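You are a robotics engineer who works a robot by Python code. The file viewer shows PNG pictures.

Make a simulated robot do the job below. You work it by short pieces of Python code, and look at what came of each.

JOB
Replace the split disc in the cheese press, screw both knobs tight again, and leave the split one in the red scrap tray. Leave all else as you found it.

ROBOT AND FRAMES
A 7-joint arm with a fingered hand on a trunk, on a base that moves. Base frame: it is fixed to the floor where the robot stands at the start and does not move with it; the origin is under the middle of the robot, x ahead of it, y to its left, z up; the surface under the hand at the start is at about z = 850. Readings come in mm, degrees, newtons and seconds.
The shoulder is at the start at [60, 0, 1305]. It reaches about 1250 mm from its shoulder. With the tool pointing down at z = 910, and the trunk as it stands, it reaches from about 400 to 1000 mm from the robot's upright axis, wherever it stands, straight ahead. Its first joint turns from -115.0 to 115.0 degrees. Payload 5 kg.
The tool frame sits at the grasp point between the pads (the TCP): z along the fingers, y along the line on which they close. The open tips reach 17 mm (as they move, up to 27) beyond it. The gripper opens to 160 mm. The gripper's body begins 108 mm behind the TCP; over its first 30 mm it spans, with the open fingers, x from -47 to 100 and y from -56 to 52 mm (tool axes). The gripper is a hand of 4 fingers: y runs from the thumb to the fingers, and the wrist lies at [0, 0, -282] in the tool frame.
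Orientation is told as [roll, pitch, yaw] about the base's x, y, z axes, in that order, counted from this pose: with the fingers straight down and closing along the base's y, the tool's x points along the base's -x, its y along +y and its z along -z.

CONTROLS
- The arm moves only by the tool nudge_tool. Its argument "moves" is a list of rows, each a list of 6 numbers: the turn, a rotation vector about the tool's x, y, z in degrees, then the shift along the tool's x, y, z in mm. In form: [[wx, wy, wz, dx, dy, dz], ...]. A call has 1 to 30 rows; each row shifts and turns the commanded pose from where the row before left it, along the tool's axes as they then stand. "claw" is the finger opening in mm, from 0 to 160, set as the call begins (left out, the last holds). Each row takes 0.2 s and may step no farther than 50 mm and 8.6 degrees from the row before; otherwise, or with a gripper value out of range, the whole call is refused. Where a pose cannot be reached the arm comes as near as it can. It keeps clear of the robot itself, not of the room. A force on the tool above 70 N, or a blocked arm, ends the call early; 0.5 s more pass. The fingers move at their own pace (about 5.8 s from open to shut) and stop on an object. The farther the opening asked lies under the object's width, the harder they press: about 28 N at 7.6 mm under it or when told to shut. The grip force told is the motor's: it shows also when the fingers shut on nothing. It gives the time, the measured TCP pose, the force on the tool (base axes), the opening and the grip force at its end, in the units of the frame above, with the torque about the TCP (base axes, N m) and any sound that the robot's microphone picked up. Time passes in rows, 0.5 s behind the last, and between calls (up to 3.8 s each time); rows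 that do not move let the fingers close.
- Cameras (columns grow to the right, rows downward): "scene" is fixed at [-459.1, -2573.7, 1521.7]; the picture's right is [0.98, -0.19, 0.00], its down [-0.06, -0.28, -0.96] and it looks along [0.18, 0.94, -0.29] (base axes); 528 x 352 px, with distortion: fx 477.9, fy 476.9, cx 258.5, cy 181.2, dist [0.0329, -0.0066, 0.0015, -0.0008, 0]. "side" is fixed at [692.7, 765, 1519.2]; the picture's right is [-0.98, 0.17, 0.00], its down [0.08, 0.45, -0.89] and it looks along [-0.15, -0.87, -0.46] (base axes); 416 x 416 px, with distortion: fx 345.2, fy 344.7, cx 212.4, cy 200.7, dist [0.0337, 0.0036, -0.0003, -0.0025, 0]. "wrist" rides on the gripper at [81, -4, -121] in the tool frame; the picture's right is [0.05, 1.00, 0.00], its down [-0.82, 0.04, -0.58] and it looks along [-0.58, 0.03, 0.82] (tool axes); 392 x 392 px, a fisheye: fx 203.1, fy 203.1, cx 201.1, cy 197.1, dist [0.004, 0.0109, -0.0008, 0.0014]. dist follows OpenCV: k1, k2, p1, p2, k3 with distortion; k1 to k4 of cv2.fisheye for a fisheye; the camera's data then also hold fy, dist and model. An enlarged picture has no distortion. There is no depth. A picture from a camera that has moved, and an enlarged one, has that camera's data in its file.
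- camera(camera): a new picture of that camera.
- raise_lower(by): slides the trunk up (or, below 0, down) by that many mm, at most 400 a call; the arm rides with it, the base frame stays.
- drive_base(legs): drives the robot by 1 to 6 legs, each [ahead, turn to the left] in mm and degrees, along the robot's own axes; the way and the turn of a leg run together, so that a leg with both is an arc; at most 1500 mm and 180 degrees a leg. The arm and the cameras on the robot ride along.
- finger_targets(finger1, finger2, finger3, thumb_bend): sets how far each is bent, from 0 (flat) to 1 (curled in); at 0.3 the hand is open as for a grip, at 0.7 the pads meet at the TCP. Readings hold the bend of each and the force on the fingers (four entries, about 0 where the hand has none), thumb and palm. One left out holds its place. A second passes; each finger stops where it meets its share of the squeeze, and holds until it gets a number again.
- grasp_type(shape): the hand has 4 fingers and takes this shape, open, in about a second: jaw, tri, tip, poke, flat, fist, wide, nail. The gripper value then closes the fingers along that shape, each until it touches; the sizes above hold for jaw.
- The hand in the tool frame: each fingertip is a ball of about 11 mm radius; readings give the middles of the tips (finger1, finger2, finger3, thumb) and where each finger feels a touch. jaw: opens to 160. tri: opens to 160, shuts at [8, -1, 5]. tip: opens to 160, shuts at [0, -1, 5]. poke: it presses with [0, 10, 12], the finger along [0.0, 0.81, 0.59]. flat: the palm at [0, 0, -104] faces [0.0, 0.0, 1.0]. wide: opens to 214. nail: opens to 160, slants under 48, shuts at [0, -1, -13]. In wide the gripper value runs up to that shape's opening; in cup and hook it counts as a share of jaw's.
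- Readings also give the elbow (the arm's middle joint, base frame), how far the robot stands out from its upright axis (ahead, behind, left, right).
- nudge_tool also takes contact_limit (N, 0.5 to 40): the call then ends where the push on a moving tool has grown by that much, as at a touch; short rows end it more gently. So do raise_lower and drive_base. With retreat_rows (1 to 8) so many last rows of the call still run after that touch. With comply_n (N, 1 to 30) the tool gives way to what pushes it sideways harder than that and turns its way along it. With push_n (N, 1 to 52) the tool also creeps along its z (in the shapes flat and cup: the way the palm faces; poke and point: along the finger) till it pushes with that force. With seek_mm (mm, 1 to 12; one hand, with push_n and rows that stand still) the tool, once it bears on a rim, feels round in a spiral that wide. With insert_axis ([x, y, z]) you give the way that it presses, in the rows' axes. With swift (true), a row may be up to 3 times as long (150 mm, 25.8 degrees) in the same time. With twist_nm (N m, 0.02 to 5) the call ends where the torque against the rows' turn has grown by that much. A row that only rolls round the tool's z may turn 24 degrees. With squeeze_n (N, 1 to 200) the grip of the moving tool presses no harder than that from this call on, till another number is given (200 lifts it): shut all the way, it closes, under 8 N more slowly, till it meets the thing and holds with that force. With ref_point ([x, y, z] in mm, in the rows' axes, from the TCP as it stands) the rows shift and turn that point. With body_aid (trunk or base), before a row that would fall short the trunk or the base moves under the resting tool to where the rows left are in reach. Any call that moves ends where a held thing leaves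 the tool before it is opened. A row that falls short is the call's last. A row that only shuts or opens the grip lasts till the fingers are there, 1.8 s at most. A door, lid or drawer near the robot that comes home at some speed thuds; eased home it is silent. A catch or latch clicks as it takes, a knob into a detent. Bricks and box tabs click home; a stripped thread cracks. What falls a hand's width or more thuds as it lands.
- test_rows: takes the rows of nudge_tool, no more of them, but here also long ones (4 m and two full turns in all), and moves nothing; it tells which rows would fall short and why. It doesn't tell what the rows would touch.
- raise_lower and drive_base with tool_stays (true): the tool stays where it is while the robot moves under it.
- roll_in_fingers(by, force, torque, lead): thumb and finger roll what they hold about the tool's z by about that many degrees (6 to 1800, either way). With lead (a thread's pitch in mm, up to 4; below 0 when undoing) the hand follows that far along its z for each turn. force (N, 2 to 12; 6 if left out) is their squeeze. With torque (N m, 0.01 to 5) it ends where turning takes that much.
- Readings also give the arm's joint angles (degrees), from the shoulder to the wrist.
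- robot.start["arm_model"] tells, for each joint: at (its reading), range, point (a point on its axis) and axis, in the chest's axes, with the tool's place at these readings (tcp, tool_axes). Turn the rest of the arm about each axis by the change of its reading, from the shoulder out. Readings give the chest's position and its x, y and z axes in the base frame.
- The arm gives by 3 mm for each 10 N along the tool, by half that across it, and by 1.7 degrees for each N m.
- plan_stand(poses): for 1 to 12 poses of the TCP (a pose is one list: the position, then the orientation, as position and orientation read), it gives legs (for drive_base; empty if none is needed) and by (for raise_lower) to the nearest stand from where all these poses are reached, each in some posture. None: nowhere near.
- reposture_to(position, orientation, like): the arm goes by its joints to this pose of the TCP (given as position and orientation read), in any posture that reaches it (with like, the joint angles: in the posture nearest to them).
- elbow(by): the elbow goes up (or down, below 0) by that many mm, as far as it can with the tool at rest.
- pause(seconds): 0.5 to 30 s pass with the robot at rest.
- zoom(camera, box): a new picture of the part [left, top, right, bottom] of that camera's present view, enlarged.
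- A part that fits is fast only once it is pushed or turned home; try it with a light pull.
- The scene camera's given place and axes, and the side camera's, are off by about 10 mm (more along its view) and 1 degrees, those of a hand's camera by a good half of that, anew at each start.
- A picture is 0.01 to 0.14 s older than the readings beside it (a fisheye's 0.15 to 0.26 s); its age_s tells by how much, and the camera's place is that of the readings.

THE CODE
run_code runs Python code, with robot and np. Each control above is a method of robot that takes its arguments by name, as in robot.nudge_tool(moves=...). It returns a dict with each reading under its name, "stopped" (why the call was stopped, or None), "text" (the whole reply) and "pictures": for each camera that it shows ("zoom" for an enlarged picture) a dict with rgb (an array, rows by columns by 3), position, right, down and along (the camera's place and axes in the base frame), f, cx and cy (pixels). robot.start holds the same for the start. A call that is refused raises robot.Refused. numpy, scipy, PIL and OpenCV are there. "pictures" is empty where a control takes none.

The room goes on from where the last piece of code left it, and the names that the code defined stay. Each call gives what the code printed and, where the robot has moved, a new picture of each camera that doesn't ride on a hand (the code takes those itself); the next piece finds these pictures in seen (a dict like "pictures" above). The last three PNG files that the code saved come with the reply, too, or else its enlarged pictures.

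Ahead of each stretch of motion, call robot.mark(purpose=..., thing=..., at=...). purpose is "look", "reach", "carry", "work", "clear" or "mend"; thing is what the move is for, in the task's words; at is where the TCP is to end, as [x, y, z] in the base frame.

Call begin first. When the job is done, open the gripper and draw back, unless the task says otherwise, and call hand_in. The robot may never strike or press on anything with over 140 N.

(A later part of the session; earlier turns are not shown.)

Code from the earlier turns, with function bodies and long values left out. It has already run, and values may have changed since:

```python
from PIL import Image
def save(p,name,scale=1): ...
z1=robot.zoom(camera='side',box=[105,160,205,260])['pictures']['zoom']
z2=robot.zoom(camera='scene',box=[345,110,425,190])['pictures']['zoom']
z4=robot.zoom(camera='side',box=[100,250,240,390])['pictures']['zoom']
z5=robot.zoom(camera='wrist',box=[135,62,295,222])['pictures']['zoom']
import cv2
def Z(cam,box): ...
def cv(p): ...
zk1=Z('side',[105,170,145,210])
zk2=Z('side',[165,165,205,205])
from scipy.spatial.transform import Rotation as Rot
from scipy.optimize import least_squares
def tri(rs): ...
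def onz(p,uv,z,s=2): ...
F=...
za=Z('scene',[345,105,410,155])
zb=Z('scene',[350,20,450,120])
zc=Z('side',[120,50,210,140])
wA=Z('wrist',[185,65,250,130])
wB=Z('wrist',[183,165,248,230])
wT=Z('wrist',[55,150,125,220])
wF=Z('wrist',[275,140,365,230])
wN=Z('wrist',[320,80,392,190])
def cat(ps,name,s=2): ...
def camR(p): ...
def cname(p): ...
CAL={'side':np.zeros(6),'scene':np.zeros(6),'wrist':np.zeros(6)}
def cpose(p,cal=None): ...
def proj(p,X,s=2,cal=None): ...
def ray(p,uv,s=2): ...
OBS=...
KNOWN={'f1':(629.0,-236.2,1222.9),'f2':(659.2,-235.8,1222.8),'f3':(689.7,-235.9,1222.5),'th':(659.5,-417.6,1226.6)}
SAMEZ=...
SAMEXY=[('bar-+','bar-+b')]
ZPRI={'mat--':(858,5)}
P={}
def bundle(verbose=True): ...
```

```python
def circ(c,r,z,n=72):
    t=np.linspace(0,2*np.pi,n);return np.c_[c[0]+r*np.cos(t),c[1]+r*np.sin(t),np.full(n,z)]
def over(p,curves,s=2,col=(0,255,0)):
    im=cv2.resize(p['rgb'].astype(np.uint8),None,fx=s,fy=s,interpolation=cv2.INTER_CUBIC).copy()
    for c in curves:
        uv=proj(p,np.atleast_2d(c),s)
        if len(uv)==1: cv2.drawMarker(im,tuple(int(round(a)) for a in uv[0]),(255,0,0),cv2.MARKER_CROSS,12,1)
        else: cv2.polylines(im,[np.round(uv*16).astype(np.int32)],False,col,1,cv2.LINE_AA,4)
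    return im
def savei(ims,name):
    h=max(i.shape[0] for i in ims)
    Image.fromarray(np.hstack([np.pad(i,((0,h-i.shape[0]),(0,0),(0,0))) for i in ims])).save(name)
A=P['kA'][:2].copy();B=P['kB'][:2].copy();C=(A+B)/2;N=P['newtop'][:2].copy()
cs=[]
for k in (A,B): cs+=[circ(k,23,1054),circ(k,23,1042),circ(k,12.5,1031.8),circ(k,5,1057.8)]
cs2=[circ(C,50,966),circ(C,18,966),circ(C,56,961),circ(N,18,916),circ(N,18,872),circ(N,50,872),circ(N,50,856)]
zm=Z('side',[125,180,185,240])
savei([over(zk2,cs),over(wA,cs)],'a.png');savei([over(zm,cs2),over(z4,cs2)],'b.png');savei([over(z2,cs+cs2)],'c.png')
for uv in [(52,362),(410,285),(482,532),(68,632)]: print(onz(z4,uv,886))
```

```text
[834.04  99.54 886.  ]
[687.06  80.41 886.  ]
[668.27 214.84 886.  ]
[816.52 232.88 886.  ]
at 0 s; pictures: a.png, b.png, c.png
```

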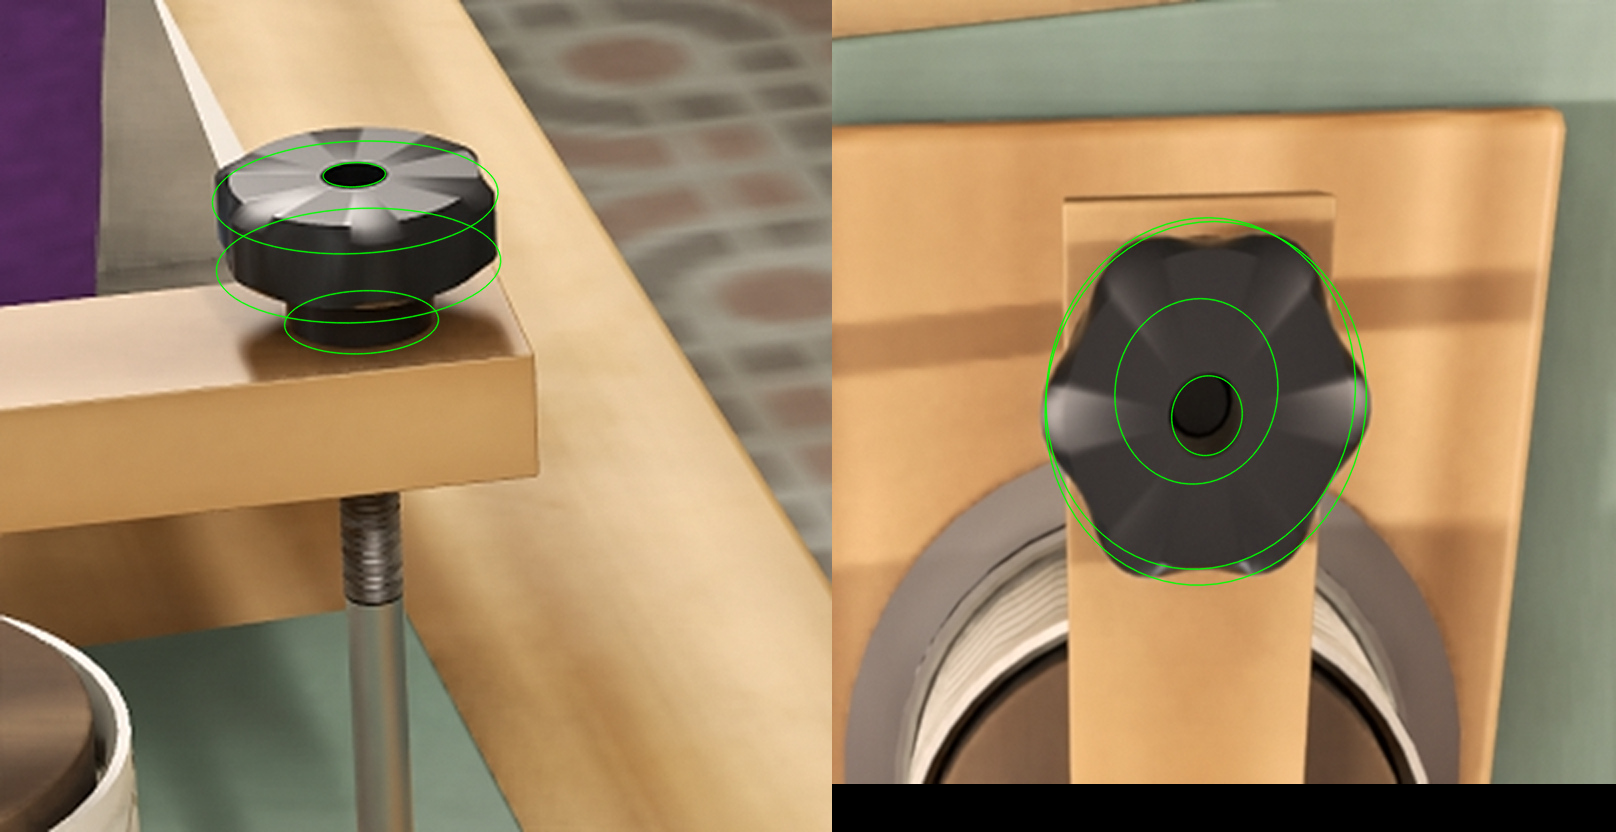

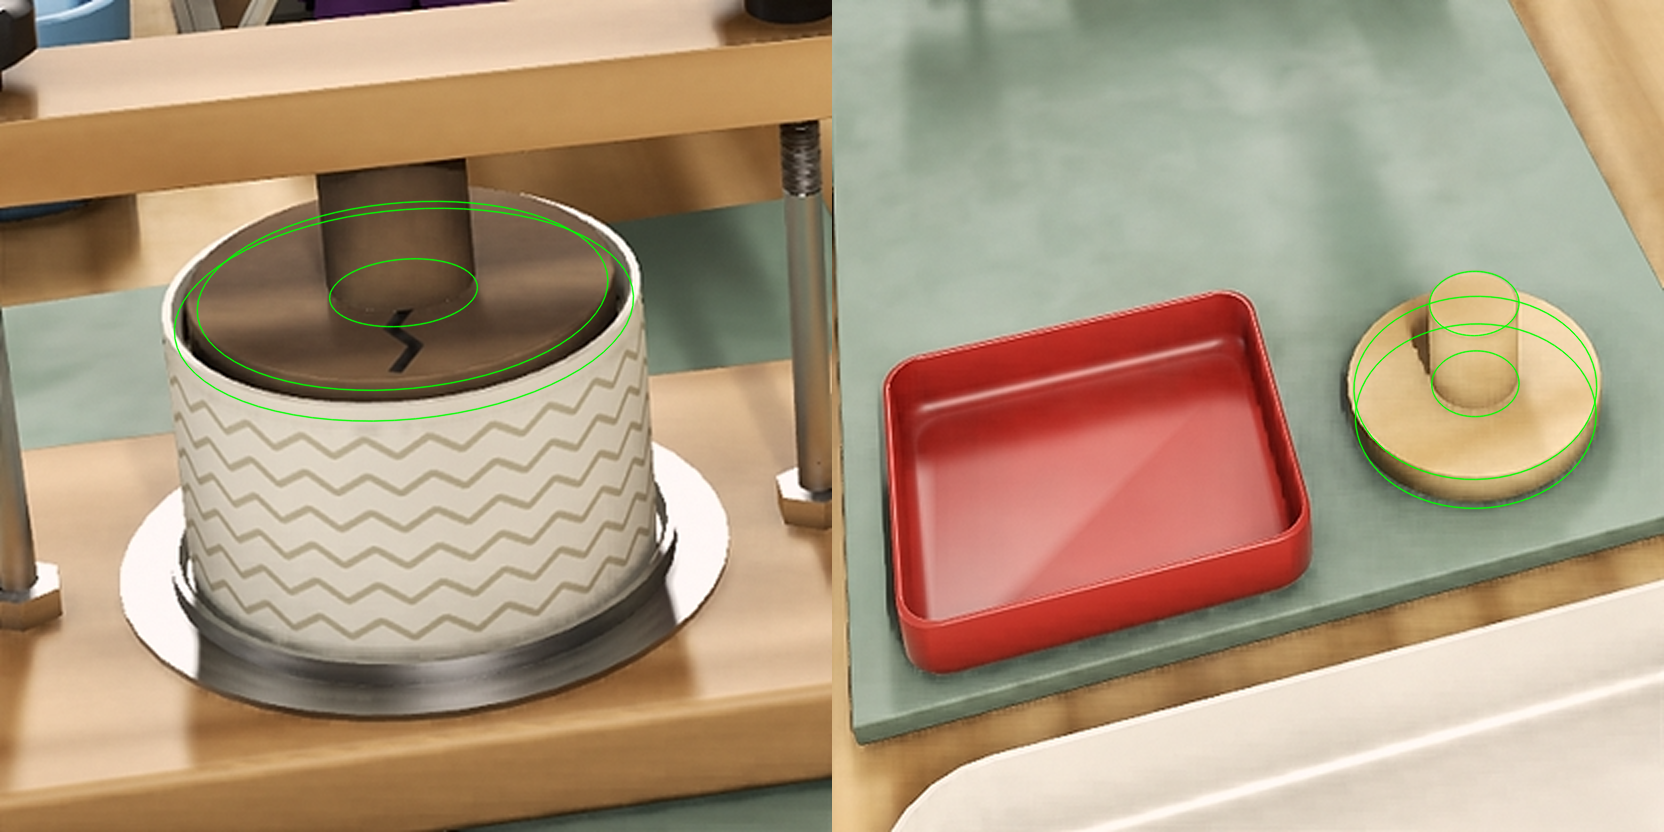

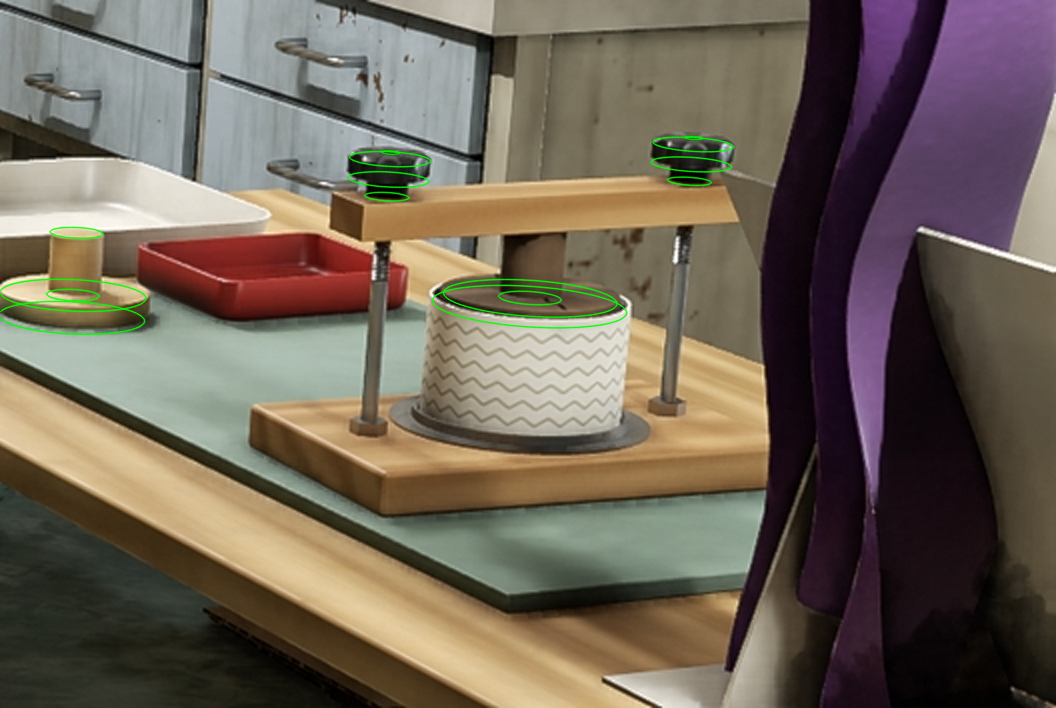

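```python
from scipy.interpolate import splprep,splev
R0=np.diag([-1.,1,-1])
def Rof(o): return Rot.from_euler('xyz',o,degrees=True).as_matrix()@R0
S=dict(robot.start)
def show(r,full=False):
    global S
    S=r
    if full: print(r['text']);return r
    print({k:(np.round(r[k],2).tolist() if k!='stopped' else r[k]) for k in ('time','stopped','position','orientation','contact_force','wrist_torque','finger_gap','grip_force','finger forces') if k in r},'j7',r['joint angles'][6])
    return r
def rows_from(poses,p0,Rs):
    rows=[];p=np.array(p0,float);R=Rs
    for q,Q in poses:
        rows.append(list(np.degrees(Rot.from_matrix(R.T@Q).as_rotvec()))+list(R.T@(np.array(q)-p)))
        p=np.array(q,float);R=Q
    return [[round(float(a),3) for a in r] for r in rows]
def polyline(pts,blend):
    pts=[np.array(p,float) for p in pts];out=[pts[0]]
    for i in range(1,len(pts)-1):
        a,b,c=pts[i-1:i+2];la=np.linalg.norm(b-a);lc=np.linalg.norm(c-b)
        ra=min(blend,la*(.5 if i>1 else .95));rc=min(blend,lc*(.5 if i<len(pts)-2 else .95))
        s=b+(a-b)/la*ra;e=b+(c-b)/lc*rc
        for t in np.linspace(0,1,15): out.append((1-t)**2*s+2*t*(1-t)*b+t*t*e)
    out.append(pts[-1]);return np.array(out)
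def ease(n):
    v=np.minimum(np.minimum(np.arange(n)+.7,n-np.arange(n)-.3),3.0);return np.cumsum(v)/v.sum()
def plan(way,ori=None,step=35,blend=40,turn=(0,1),p0=None,o0=None,astep=8):
    p0=np.array(S['position'] if p0 is None else p0,float);o0=np.array(S['orientation'] if o0 is None else o0,float)
    o1=o0 if ori is None else np.array(ori,float)
    L=polyline([p0]+list(way),blend);d=np.r_[0,np.cumsum(np.linalg.norm(np.diff(L,axis=0),axis=1))]
    for n in range(1,200):
        u=ease(n);a=np.clip((u-turn[0])/(turn[1]-turn[0]),0,1)
        if np.diff(np.r_[0,u]).max()*d[-1]<=step and np.diff(np.r_[0,a]).max()*np.linalg.norm(o1-o0)<=astep: break
    poses=[([np.interp(s*d[-1],d,L[:,k]) for k in range(3)],Rof(o0+(o1-o0)*b)) for s,b in zip(u,a)]
    return rows_from(poses,p0,Rof(o0))
def go(way,ori=None,step=35,blend=40,turn=(0,1),p0=None,o0=None,astep=8,**kw):
    rows=plan(way,ori,step,blend,turn,p0,o0,astep)
    assert len(rows)<=30,len(rows)
    return show(robot.nudge_tool(moves=rows,**kw))
rows=plan([[A[0],A[1],1110]],[0,0,-86])
print(len(rows),robot.test_rows(moves=rows)['text'])
print(robot.plan_stand(poses=[[A[0],A[1],1060,0,0,-86],[B[0],B[1],1060,0,0,34],[B[0],B[1],1130,0,0,34],[750,157,915,0,0,0],[596,139,910,0,0,0],[810,-130,890,0,0,0]])['text'])
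robot.mark(purpose='reach',thing='near knob',at=[A[0],A[1],1062])
show(robot.grasp_type(shape='tip'),True)
r=go([[A[0],A[1],1110]],[0,0,-86],claw=60);print(r['text'])
print(r['pictures'].keys())
w=robot.camera(camera='wrist')['pictures']['wrist'];print(w['position']);save(w,'a.png',2)
```

```text
14 every row is in reach
fingertips at the last pose, as now bent (base frame): [[700.0, -276.0, 1103.0], [702.0, -306.0, 1103.0], [704.0, -336.0, 1103.0], [521.0, -319.0, 1105.0]]
legs: [[75.0, 0.0]]
by: 0.0
time: 0.9
position: [659.6, -325.8, 1229.7]
orientation: [0.0, 0.0, 0.0]
contact_force: [-0.2, -1.0, 0.0]
wrist_torque: [0.0, 0.02, 0.03]
finger_gap: 159.9
grip_force: 0.0
shape: tip
bend: [0.03, 0.3, 0.03, 0.25]
finger forces: [0.0, 0.0, 0.0, 0.0, 0.1, 0.0]
fingertips: [[30.6, 121.9, -13.7], [0.3, 90.0, 6.9], [-30.4, 121.3, -13.0], [0.3, -92.6, 4.2]]
joint angles: [30.1, 28.1, 2.3, 94.9, -1.2, 57.1, -117.4]
elbow: [298.2, -136.1, 1726.0]
trunk travel left (down, up): [-660.0, 330.0]
robot x, y, heading: [-0.8, 2.0, -0.3]
stands out: [727.0, 310.0, 350.0, 434.0]
chest position: [0.1, 0.7, 1305.5]
chest axes: [[1.0, 0.0, -0.0001], [0.0, 1.0, 0.0001], [0.0001, -0.0001, 1.0]]
{'time': 4.2, 'stopped': None, 'position': [613.4, -312.8, 1108.6], 'orientation': [0.0, 0.1, -86.0], 'contact_force': [0.0, 0.3, -0.6], 'wrist_torque': [0.05, 0.02, -0.03], 'finger_gap': 60.3, 'grip_force': 0.1, 'finger forces': [0.0, 0.0, 0.0, 0.0, 0.0, 0.0]} j7 -44.2
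time: 4.2
position: [613.4, -312.8, 1108.6]
orientation: [0.0, 0.1, -86.0]
contact_force: [0.0, 0.3, -0.6]
wrist_torque: [0.05, 0.02, -0.03]
finger_gap: 60.3
grip_force: 0.1
shape: tip
bend: [0.01, 0.55, 0.01, 0.55]
finger forces: [0.0, 0.0, 0.0, 0.0, 0.0, 0.0]
fingertips: [[30.5, 124.7, -15.0], [-0.4, 39.3, 6.4], [-30.0, 124.7, -15.2], [0.3, -42.2, 2.9]]
joint angles: [17.3, 32.5, -15.8, 107.1, 12.7, 42.2, -44.2]
elbow: [346.6, -100.9, 1702.5]
joints allow a turn about the tool's z of: [260.0, -190.0]
trunk travel left (down, up): [-660.0, 330.0]
robot x, y, heading: [-0.8, 2.0, -0.3]
stands out: [754.0, 310.0, 350.0, 381.0]
chest position: [0.1, 0.7, 1305.5]
chest axes: [[1.0, 0.0, -0.0001], [0.0, 1.0, 0.0001], [0.0001, -0.0001, 1.0]]
dict_keys([])
[ 604.2 -233.1 1230.3]
at 4 s; pictures: scene, side, a.png
```

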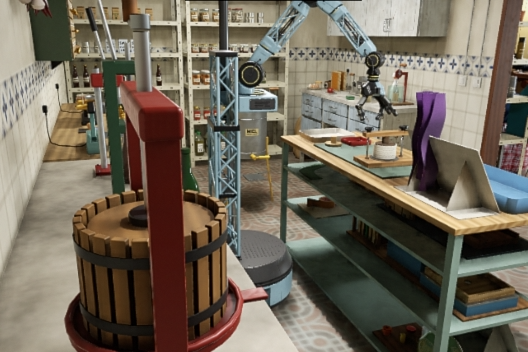

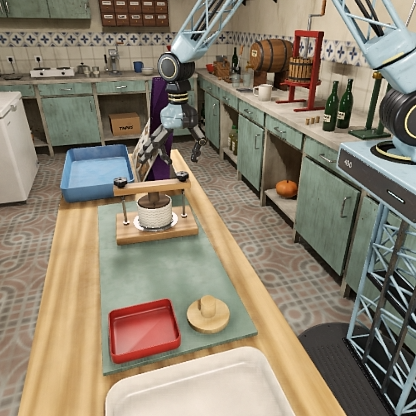

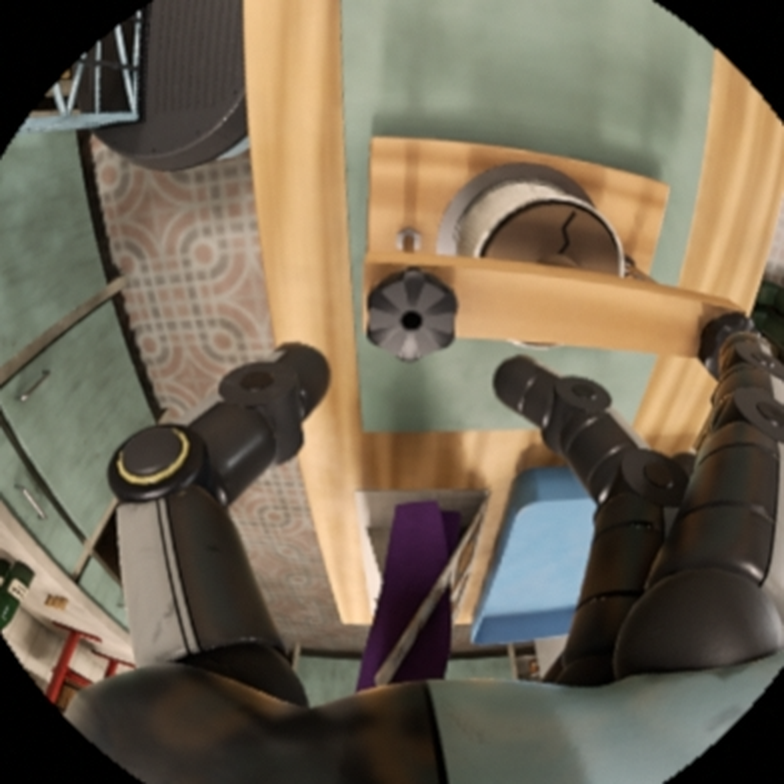

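```python
def fish(X,p=None):
    p=p or robot.camera(camera='wrist')['pictures']['wrist']
    o,R=cpose(p);q=(np.array(X,float)-o)@R;rr=np.hypot(q[0],q[1]);th=np.arctan2(rr,q[2]);k=p['dist']
    td=th*(1+k[0]*th**2+k[1]*th**4+k[2]*th**6+k[3]*th**8)
    return np.array([p['cx']+p['f']*td*q[0]/rr,p['cy']+p['f']*td*q[1]/rr])
def ZA(cam,X,half):
    if cam=='wrist': uv=fish(X);W=H=392;hx=hy=half
    else:
        p=robot.start['pictures'][cam];uv=proj(p,X,1);H,W=p['rgb'].shape[:2];hy=half;hx=half*W/H
    u=float(np.clip(uv[0],hx,W-hx));v=float(np.clip(uv[1],hy,H-hy))
    return Z(cam,[round(u-hx),round(v-hy),round(u+hx),round(v+hy)])
w2=Z('wrist',[135,55,345,265]);w2k=Z('wrist',[135,100,275,240])
s2=ZA('side',[A[0],A[1],1080],25);c2=ZA('scene',[A[0],A[1],1080],16)
print(w2['position'],w2k['position'])
def tips(r=None):
    r=r or S;return np.array(r['position'])+np.array(r['fingertips'])@Rof(r['orientation']).T
def ball(p,X,r=11):
    o,R=cpose(p);d=np.array(X)-o;d/=np.linalg.norm(d);a=np.cross(d,[.3,.2,1]);a/=np.linalg.norm(a);b=np.cross(d,a)
    t=np.linspace(0,2*np.pi,60)[:,None];return X+r*(a*np.cos(t)+b*np.sin(t))
T=tips();print(T)
savei([over(w2,[P[k] for k in P if k[0] in 'kbm']),over(w2k,[P['kA'],P['bar-+'],ball(w2k,T[1]),ball(w2k,T[3])])],'a.png')
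savei([over(s2,[ball(s2,T[1]),ball(s2,T[3]),P['kA']]),over(c2,[ball(c2,T[1]),ball(c2,T[3]),P['kA']])],'b.png')
print(robot.camera(camera='wrist')['text'])
```

```text
[ 604.2 -233.1 1230.3] [ 604.2 -233.1 1230.3]
[[ 735.67 -273.7  1123.65]
 [ 652.63 -310.45 1102.2 ]
 [ 739.89 -334.05 1123.75]
 [ 571.28 -315.44 1105.7 ]]
taken
at 4 s; pictures: a.png, b.png
```

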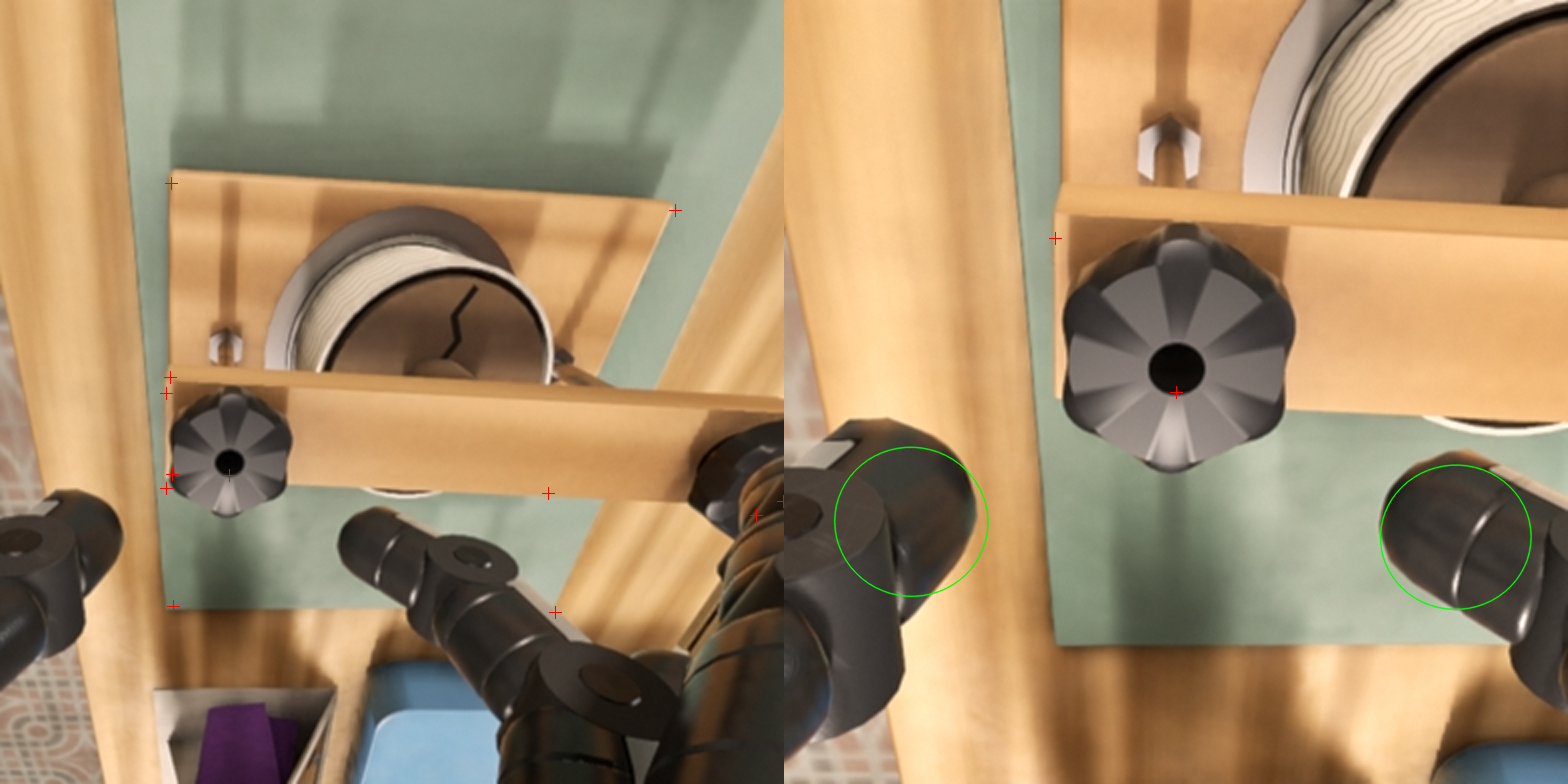

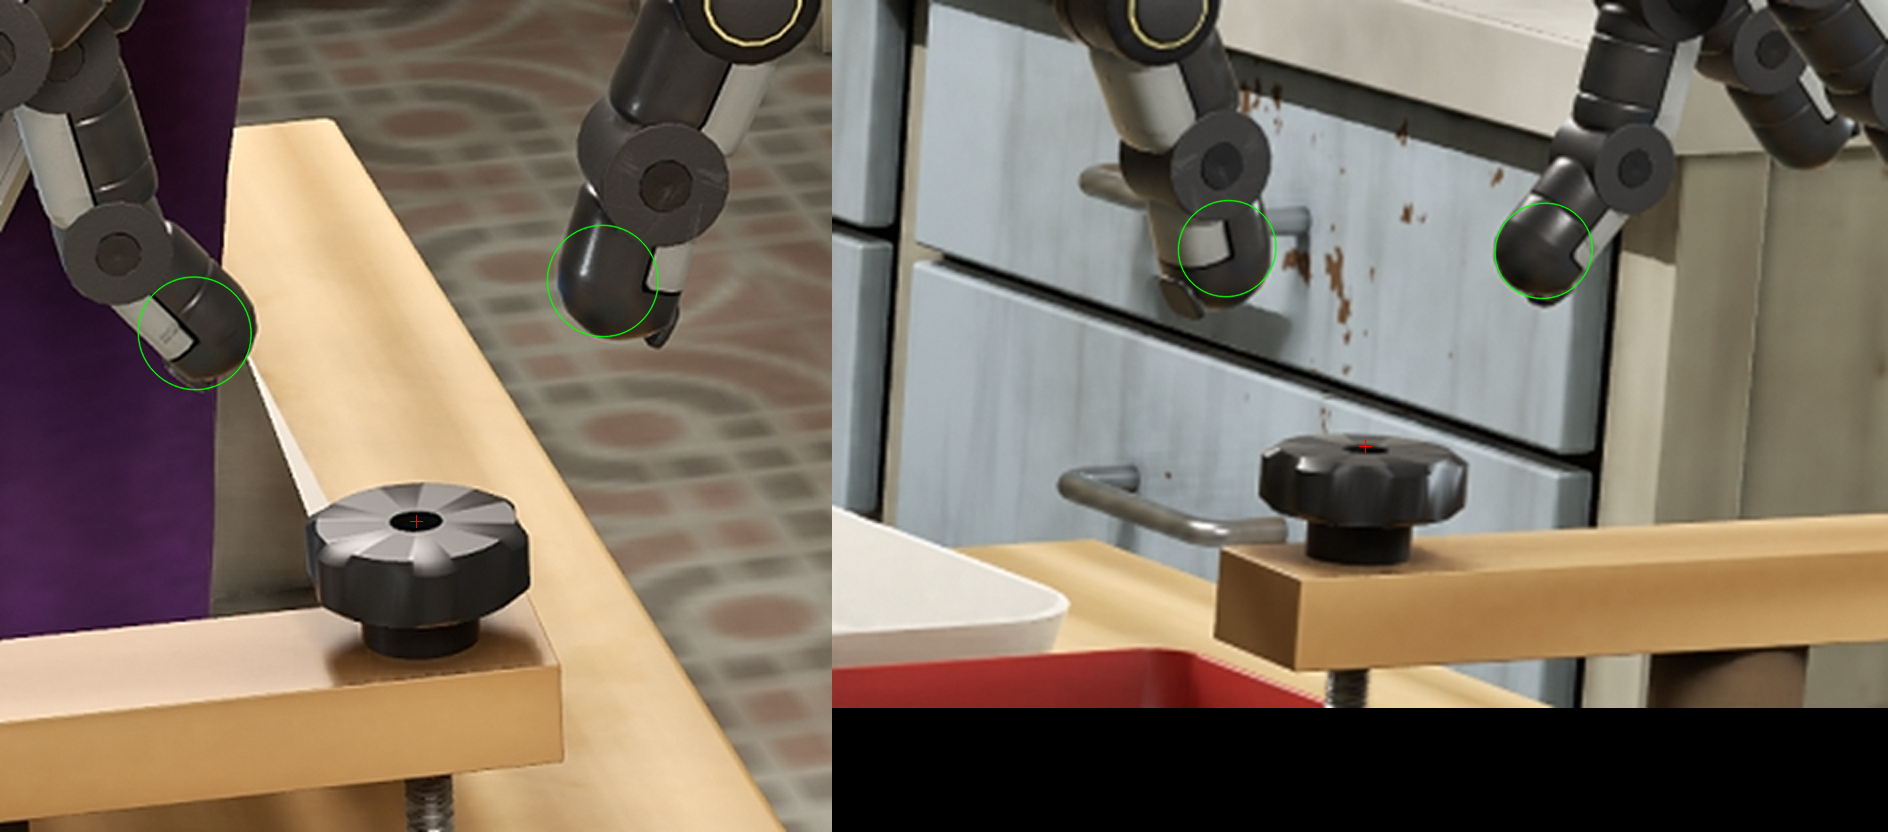

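```python
RC=R0.T@camR(z5)   # nominal camera axes in tool frame
TC=np.array([81.,-4,-121])
POSE={}  # key -> dict(read=..., R=..., t=..., d=offset)
def key(p): return tuple(np.round(p['position'],1))
def reg(p,r=None):
    r=r or S;Rt=camR(p)@RC.T
    POSE.setdefault(key(p),dict(read=np.array(r['position'],float),R=Rt,t=np.array(p['position'])-Rt@TC,d=np.zeros(6)))
    return key(p)
def tpose(k,cal=None):
    q=POSE[k];d=(cal or {}).get(k,q['d'])
    return q['t']+d[:3],Rot.from_rotvec(np.radians(d[3:])).as_matrix()@q['R']
def cpose(p,cal=None):
    n=cname(p);c=(cal or CAL)[n]
    if n=='wrist':
        if key(p) not in POSE: reg(p)
        t,Rt=tpose(key(p),cal);o=t+Rt@TC;R=Rt@RC
    else: o=np.array(p['position'],float);R=camR(p)
    return o+R@c[:3],R@Rot.from_rotvec(np.radians(c[3:])).as_matrix()
k0=reg(z5,robot.start);k1=reg(w2)
ft0=robot.start['fingertips']
TIP={'f1':(k0,ft0[0]),'f2':(k0,ft0[1]),'f3':(k0,ft0[2]),'th':(k0,ft0[3]),'f2b':(k1,S['fingertips'][1]),'thb':(k1,S['fingertips'][3])}
OBS['f2b']=[(s2,(200,324),4),(c2,(1543-832,252),3),(w2k,(1455-784,528),6)]
OBS['thb']=[(s2,(614,283),4),(c2,(1225-832,260),3),(w2k,(901-784,505),7)]
OBS['kA'].append((w2k,(1176.5-784,369),1.5))
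OBS['bar-+'].append((w2k,(1056-784,213),2));OBS['bar--'].append((w2k,(1056-784,397),2));OBS['bar-+b'].append((w2k,(1062-784,182),2))
OBS['base-+'].append((w2,(172,171),2));OBS['base++'].append((w2,(674,204),2));OBS['mat--'].append((w2,(165,608),1.5))
ZPRI={'mat--':(860,4)}
def bundle(verbose=True):
    names=list(OBS);ks=sorted({key(p) for n in names for p,_,_ in OBS[n] if cname(p)=='wrist'}|{v[0] for v in TIP.values()})
    cams=['side','scene','wrist']+ks;m=6*len(cams)
    x0=[CAL[c] for c in cams[:3]]+[POSE[k]['d'] for k in ks]
    for n in names:
        if n in P: x0.append(P[n])
        elif len(OBS[n])>1: x0.append(tri([ray(p,uv) for p,uv,_ in OBS[n]])[0])
        else: x0.append(onz(OBS[n][0][0],OBS[n][0][1],950))
    x0=np.concatenate(x0)
    def un(x): return {c:x[6*i:6*i+6] for i,c in enumerate(cams)},{n:x[m+3*i:m+3+3*i] for i,n in enumerate(names)}
    def f(x):
        cal,Q=un(x);r=[cal['side']/[8,8,14,.8,.8,.8],cal['scene']/[8,8,14,.8,.8,.8],cal['wrist']/[4,4,6,.45,.45,.45]]
        for k in ks: r+=[cal[k]/[1,1,1,.1,.1,.1],(tpose(k,cal)[0]-POSE[k]['read'])/1.]
        for n in names:
            for p,uv,sg in OBS[n]: r.append((proj(p,Q[n],2,cal)-uv)/sg)
            if n in TIP:
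                t,Rt=tpose(TIP[n][0],cal);r.append((Rt.T@(Q[n]-t)-TIP[n][1])/[.5,1,1])
            if n in ZPRI: r.append([(Q[n][2]-ZPRI[n][0])/ZPRI[n][1]])
        for g in SAMEZ: r.append([(Q[a][2]-Q[g[0]][2])/.3 for a in g[1:]])
        for a,b in SAMEXY: r.append((Q[a][:2]-Q[b][:2])/.3)
        return np.concatenate(r)
    s=least_squares(f,x0,loss='soft_l1',f_scale=2);cal,Q=un(s.x);P.update(Q)
    for c in cams[:3]: CAL[c]=cal[c]
    for k in ks: POSE[k]['d']=cal[k];print('pose',tpose(k)[0],POSE[k]['read'],cal[k])
    sd=np.sqrt(np.diag(np.linalg.pinv(s.jac.T@s.jac)))
    print('cost',s.cost,CAL,'sd wrist',sd[12:18])
    if verbose:
        for i,n in enumerate(names): print(n,Q[n],'sd',sd[m+3*i:m+3+3*i],[tuple(np.round(proj(p,Q[n])-uv,1).tolist()) for p,uv,_ in OBS[n]])
bundle()
t,Rt=tpose(k1);print('knob in tool',Rt.T@(P['kA']-t))
```

```text
pose [ 660.91 -324.87 1229.69] [ 659.5 -325.8 1229.7] [-1.29 -0.07  0.09  0.02 -0.   -0.06]
pose [ 613.48 -313.41 1108.79] [ 613.4 -312.8 1108.6] [-0.15 -0.19 -0.22  0.01 -0.03  0.05]
cost 17.42851485930411 {'side': array([ 2.  ,  0.46,  9.85, -0.33, -0.41,  0.02]), 'scene': array([ 2.13,  1.35,  8.1 , -0.44,  1.2 , -0.08]), 'wrist': array([-4.9 , -1.14,  0.04,  0.1 , -0.37, -0.05])} sd wrist [0.85 0.8  1.03 0.18 0.18 0.2 ]
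kA [ 612.09 -311.   1058.06] sd [0.73 0.72 0.96] [(0.8, -0.3), (1.3, 1.6), (0.6, -1.0), (0.8, 0.3)]
kB [ 812.1  -296.82 1058.  ] sd [1.09 0.93 0.97] [(0.1, -0.7), (-0.7, 0.3), (-0.0, 0.4)]
bar-+ [ 586.12 -293.14 1032.21] sd [0.77 0.76 1.02] [(-0.0, 1.5), (2.2, -1.4), (0.0, -0.2), (-1.3, -0.1)]
bar-- [ 588.82 -332.44 1032.22] sd [0.78 0.79 1.02] [(1.1, 0.5), (0.3, -0.0), (-0.5, 0.1)]
bar++ [ 835.34 -274.71 1032.21] sd [1.32 2.24 1.06] [(0.0, 0.0)]
bar+- [ 838.16 -314.11 1032.21] sd [1.35 2.35 1.06] [(-0.0, 0.0)]
bar-+b [ 586.06 -293.13 1010.85] sd [0.79 0.78 1.11] [(-0.3, 0.2), (-1.2, -0.1), (1.0, 0.5)]
base-+ [ 572.73 -229.63  888.12] sd [1.16 1.19 1.7 ] [(-2.5, -1.2), (0.8, 1.3), (0.0, 1.0), (-1.2, -0.3)]
base-- [ 584.37 -396.62  888.15] sd [1.31 1.68 1.7 ] [(2.2, -0.4), (0.8, 1.9), (0.6, 0.6)]
base+- [ 852.15 -378.28  888.12] sd [2.01 2.22 1.72] [(0.6, 0.2), (-0.1, 0.6)]
base++ [ 839.11 -211.62  888.08] sd [1.76 1.44 1.72] [(1.3, -7.0), (-2.1, -0.9), (0.6, -0.8)]
newtop [597.08 141.3  917.89] sd [1.71 2.62 1.88] [(0.7, 0.2), (-0.2, -1.1), (-0.5, 0.4)]
mat-- [ 588.57 -549.62  860.14] sd [1.55 2.26 1.68] [(-1.0, 0.2), (0.8, 0.5)]
mat+- [ 936.17 -504.68  860.14] sd [2.82 2.28 1.71] [(0.0, 0.0)]
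mat-+ [489.8  204.01 860.14] sd [2.2  3.78 1.71] [(-0.0, -0.0)]
mat++ [835.28 250.72 860.14] sd [2.44 3.6  1.71] [(0.0, 0.0)]
f1 [ 630.55 -234.75 1223.34] sd [0.82 1.07 0.97] [(0.1, -1.5), (-0.8, 0.8), (-9.2, -1.6)]
f2 [ 660.78 -234.49 1223.41] sd [0.83 1.07 0.98] [(0.6, -0.5), (-0.6, 0.9), (-8.3, -3.6)]
f3 [ 691.27 -234.54 1223.27] sd [0.83 1.09 1.  ] [(0.5, -1.0), (-0.2, 1.3), (-8.8, -7.2)]
th [ 660.78 -416.87 1225.5 ] sd [0.86 1.01 1.09] [(-1.6, -1.5), (-2.6, 15.9)]
f2b [ 652.95 -311.07 1102.86] sd [0.79 0.75 0.85] [(-0.6, 1.9), (0.6, -0.7), (-4.4, -1.1)]
thb [ 570.96 -316.1  1104.54] sd [0.84 0.77 0.9 ] [(-3.6, -0.6), (-1.1, -2.1), (-1.2, -0.8)]
knob in tool [ 2.31 -1.22 50.74]
at 4 s; pictures: none, as the robot has not moved
```

```python
A=P['kA'][:2].copy();B=P['kB'][:2].copy();C=(A+B)/2;N=P['newtop'][:2].copy()
PC=np.array([0,-1.2,0])
def tcp(xy,z,yaw): return np.r_[xy[:2],z]-Rof([0,0,yaw])@PC
Z6=[[0]*6]
robot.mark(purpose='reach',thing='near knob',at=tcp(A,1055.8,-86).tolist())
go([tcp(A,1055.8,-86)],p0=tpose(k1)[0],step=15,claw=52)
r=show(robot.nudge_tool(moves=Z6*3,claw=0,squeeze_n=20),True)
s3=ZA('side',[A[0],A[1],1055],20);c3=ZA('scene',[A[0],A[1],1055],12);w3=ZA('wrist',P['kA'],60)
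savei([over(s3,[P['kA']]),over(w3,[P['kA']])],'a.png');savei([over(c3,[P['kA']])],'b.png')
```

```text
{'time': 6.0, 'stopped': None, 'position': [611.7, -311.1, 1058.0], 'orientation': [0.1, 0.1, -85.9], 'contact_force': [-0.5, -0.7, 0.4], 'wrist_torque': [-0.01, 0.0, -0.03], 'finger_gap': 51.2, 'grip_force': 0.0, 'finger forces': [0.0, 0.0, 0.0, 0.0, 0.0, 0.1]} j7 -46.2
time: 7.7
position: [611.7, -310.8, 1056.0]
orientation: [0.1, 0.1, -85.9]
contact_force: [-0.1, 1.0, -0.7]
mean force: [0.2, 0.14, -0.04]
wrist_torque: [0.02, -0.04, 0.06]
finger_gap: 41.2
grip_force: 20.0
shape: tip
bend: [0.2, 0.6, 0.2, 0.6]
finger forces: [0.0, 18.3, 0.0, 0.0, 17.9, 0.0]
fingertips: [[30.0, 102.9, 0.1], [-0.6, 31.3, 5.6], [-29.8, 102.3, 0.3], [0.1, -32.4, 3.8]]
touch: [-, [-1.2, 24.2, 6.3], -, [-1.2, -22.7, 4.5]]
joint angles: [17.6, 36.6, -15.2, 108.2, 15.2, 37.1, -46.3]
elbow: [370.5, -111.0, 1681.6]
joints allow a turn about the tool's z of: [260.0, -190.0]
trunk travel left (down, up): [-660.0, 330.0]
robot x, y, heading: [-0.8, 2.0, -0.3]
stands out: [731.0, 310.0, 350.0, 379.0]
chest position: [-0.4, -0.3, 1304.3]
chest axes: [[1.0, 0.0, -0.0002], [0.0, 1.0, 0.0], [0.0002, 0.0, 1.0]]
at 8 s; pictures: scene, side, a.png, b.png
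```

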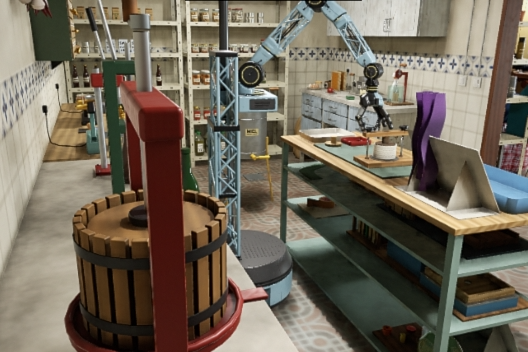

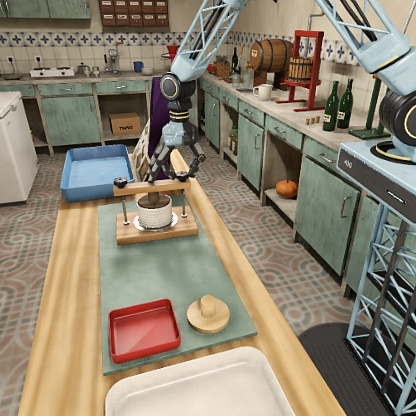

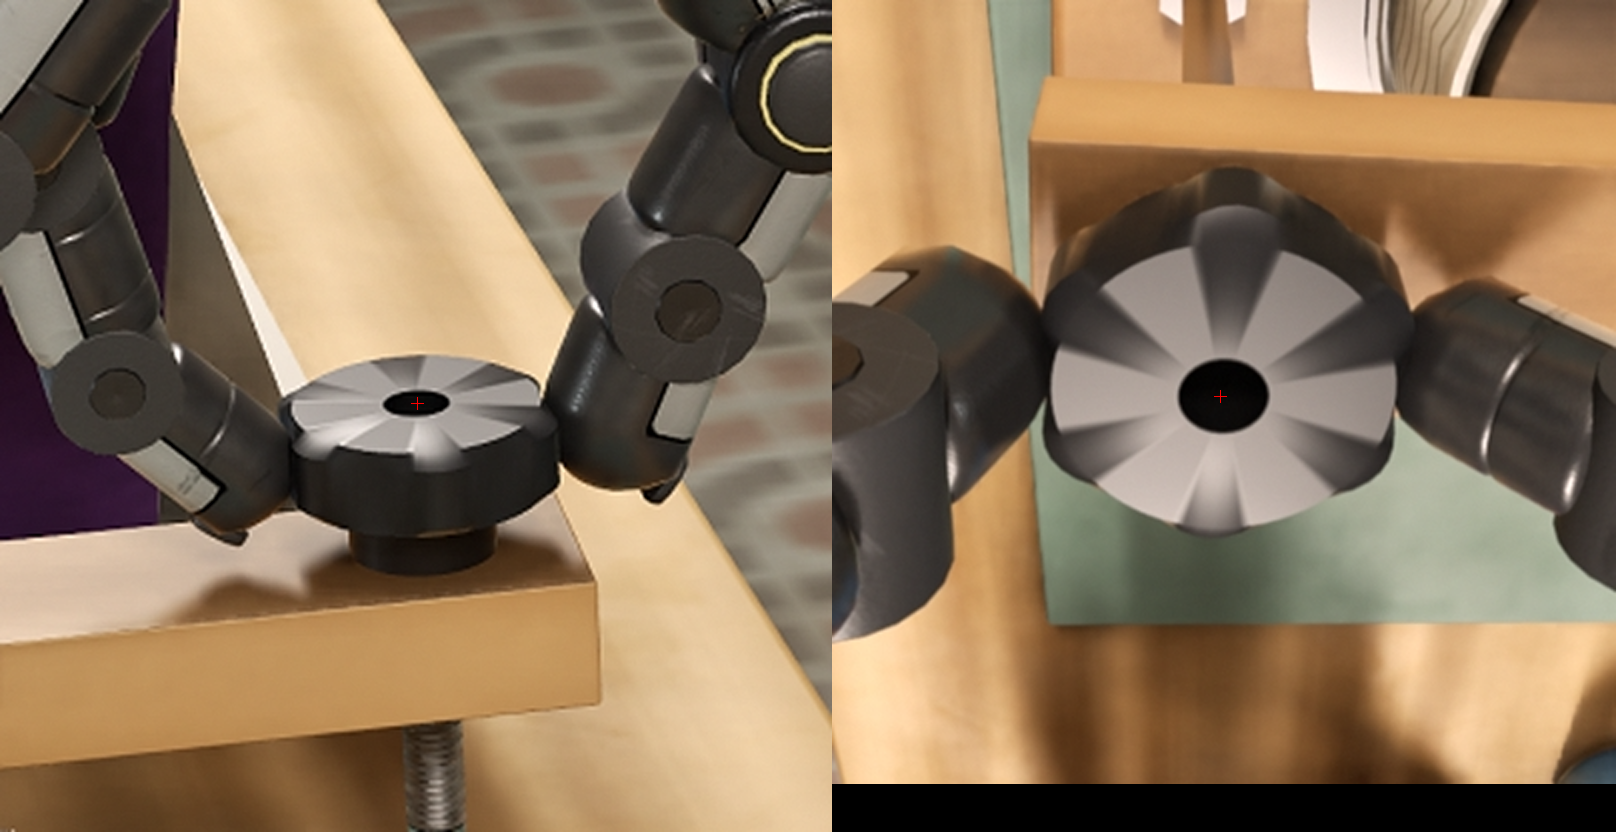

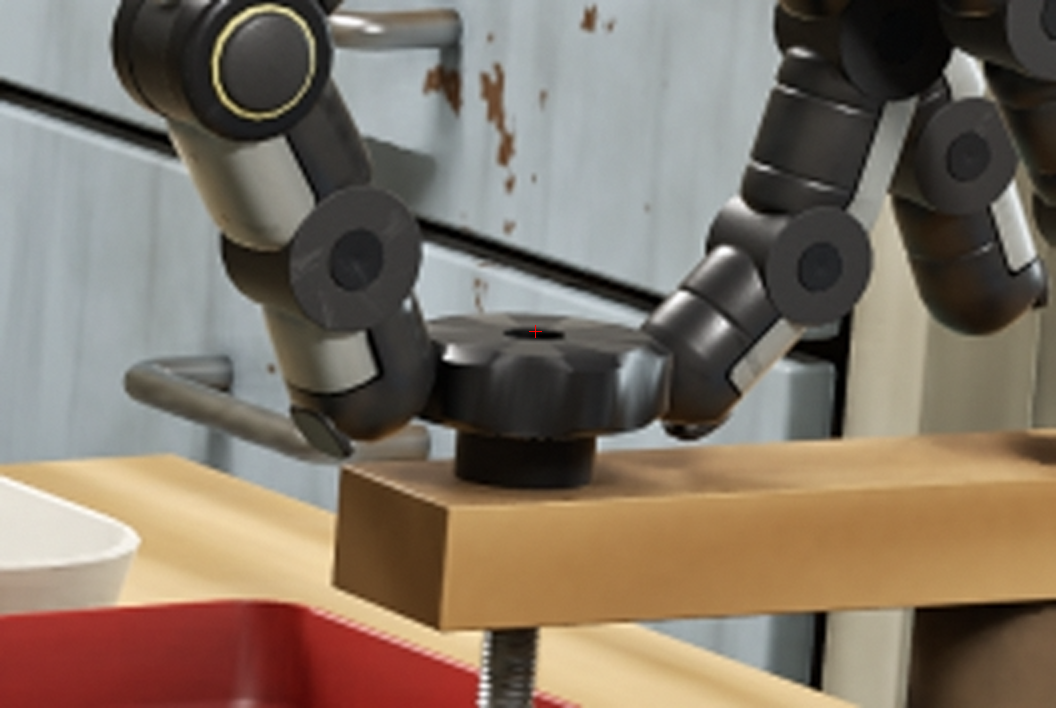

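```python
PC=np.array([0,-0.6,0])
robot.mark(purpose='work',thing='near knob (unscrew)',at=[A[0],A[1],1057])
r=show(robot.nudge_tool(moves=[[0,0,-3,0,0,0]]*4,twist_nm=1.2,ref_point=PC.tolist()))
if r['stopped'] is None and abs(r['wrist_torque'][2])<0.7:
    r=show(robot.nudge_tool(moves=[[0,0,-12,0,0,-0.06]]*9,twist_nm=1.0,ref_point=PC.tolist()),True)
s4=ZA('side',[A[0],A[1],1055],20);c4=ZA('scene',[A[0],A[1],1055],12);w4=ZA('wrist',P['kA'],60)
savei([over(s4,[P['kA']]),over(w4,[P['kA']])],'a.png');savei([over(c4,[P['kA']])],'b.png')
```

```text
{'time': 8.9, 'stopped': None, 'position': [612.1, -311.2, 1055.8], 'orientation': [0.1, 0.0, -74.7], 'contact_force': [-0.4, -0.2, 0.9], 'wrist_torque': [-0.03, -0.04, -0.34], 'finger_gap': 40.2, 'grip_force': 20.5, 'finger forces': [0.1, 17.1, 0.0, 0.0, 16.5, 0.0]} j7 -55.1
time: 11.1
position: [611.8, -310.8, 1056.4]
orientation: [0.0, 0.2, 34.3]
contact_force: [0.0, -3.3, 0.1]
wrist_torque: [0.01, 0.05, 0.01]
finger_gap: 39.5
grip_force: 20.0
shape: tip
bend: [0.27, 0.61, 0.27, 0.6]
finger forces: [0.0, 17.7, 0.1, 0.0, 19.1, 0.0]
fingertips: [[29.8, 95.5, 5.7], [-0.5, 30.8, 6.1], [-29.6, 95.0, 4.8], [0.1, -32.4, 3.8]]
touch: [-, [-0.3, 22.2, 6.4], -, [1.0, -22.9, 4.1]]
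joint angles: [41.3, 36.7, 15.4, 108.1, -15.5, 37.3, -140.6]
elbow: [318.5, -211.4, 1677.5]
joints allow a turn about the tool's z of: [360.0, -70.0]
trunk travel left (down, up): [-660.0, 330.0]
robot x, y, heading: [-0.8, 2.0, -0.3]
stands out: [677.0, 310.0, 350.0, 389.0]
chest position: [0.5, -1.0, 1305.5]
chest axes: [[1.0, 0.0001, 0.0], [-0.0001, 1.0, 0.0006], [0.0, -0.0006, 1.0]]
at 11 s; pictures: scene, side, a.png, b.png
```

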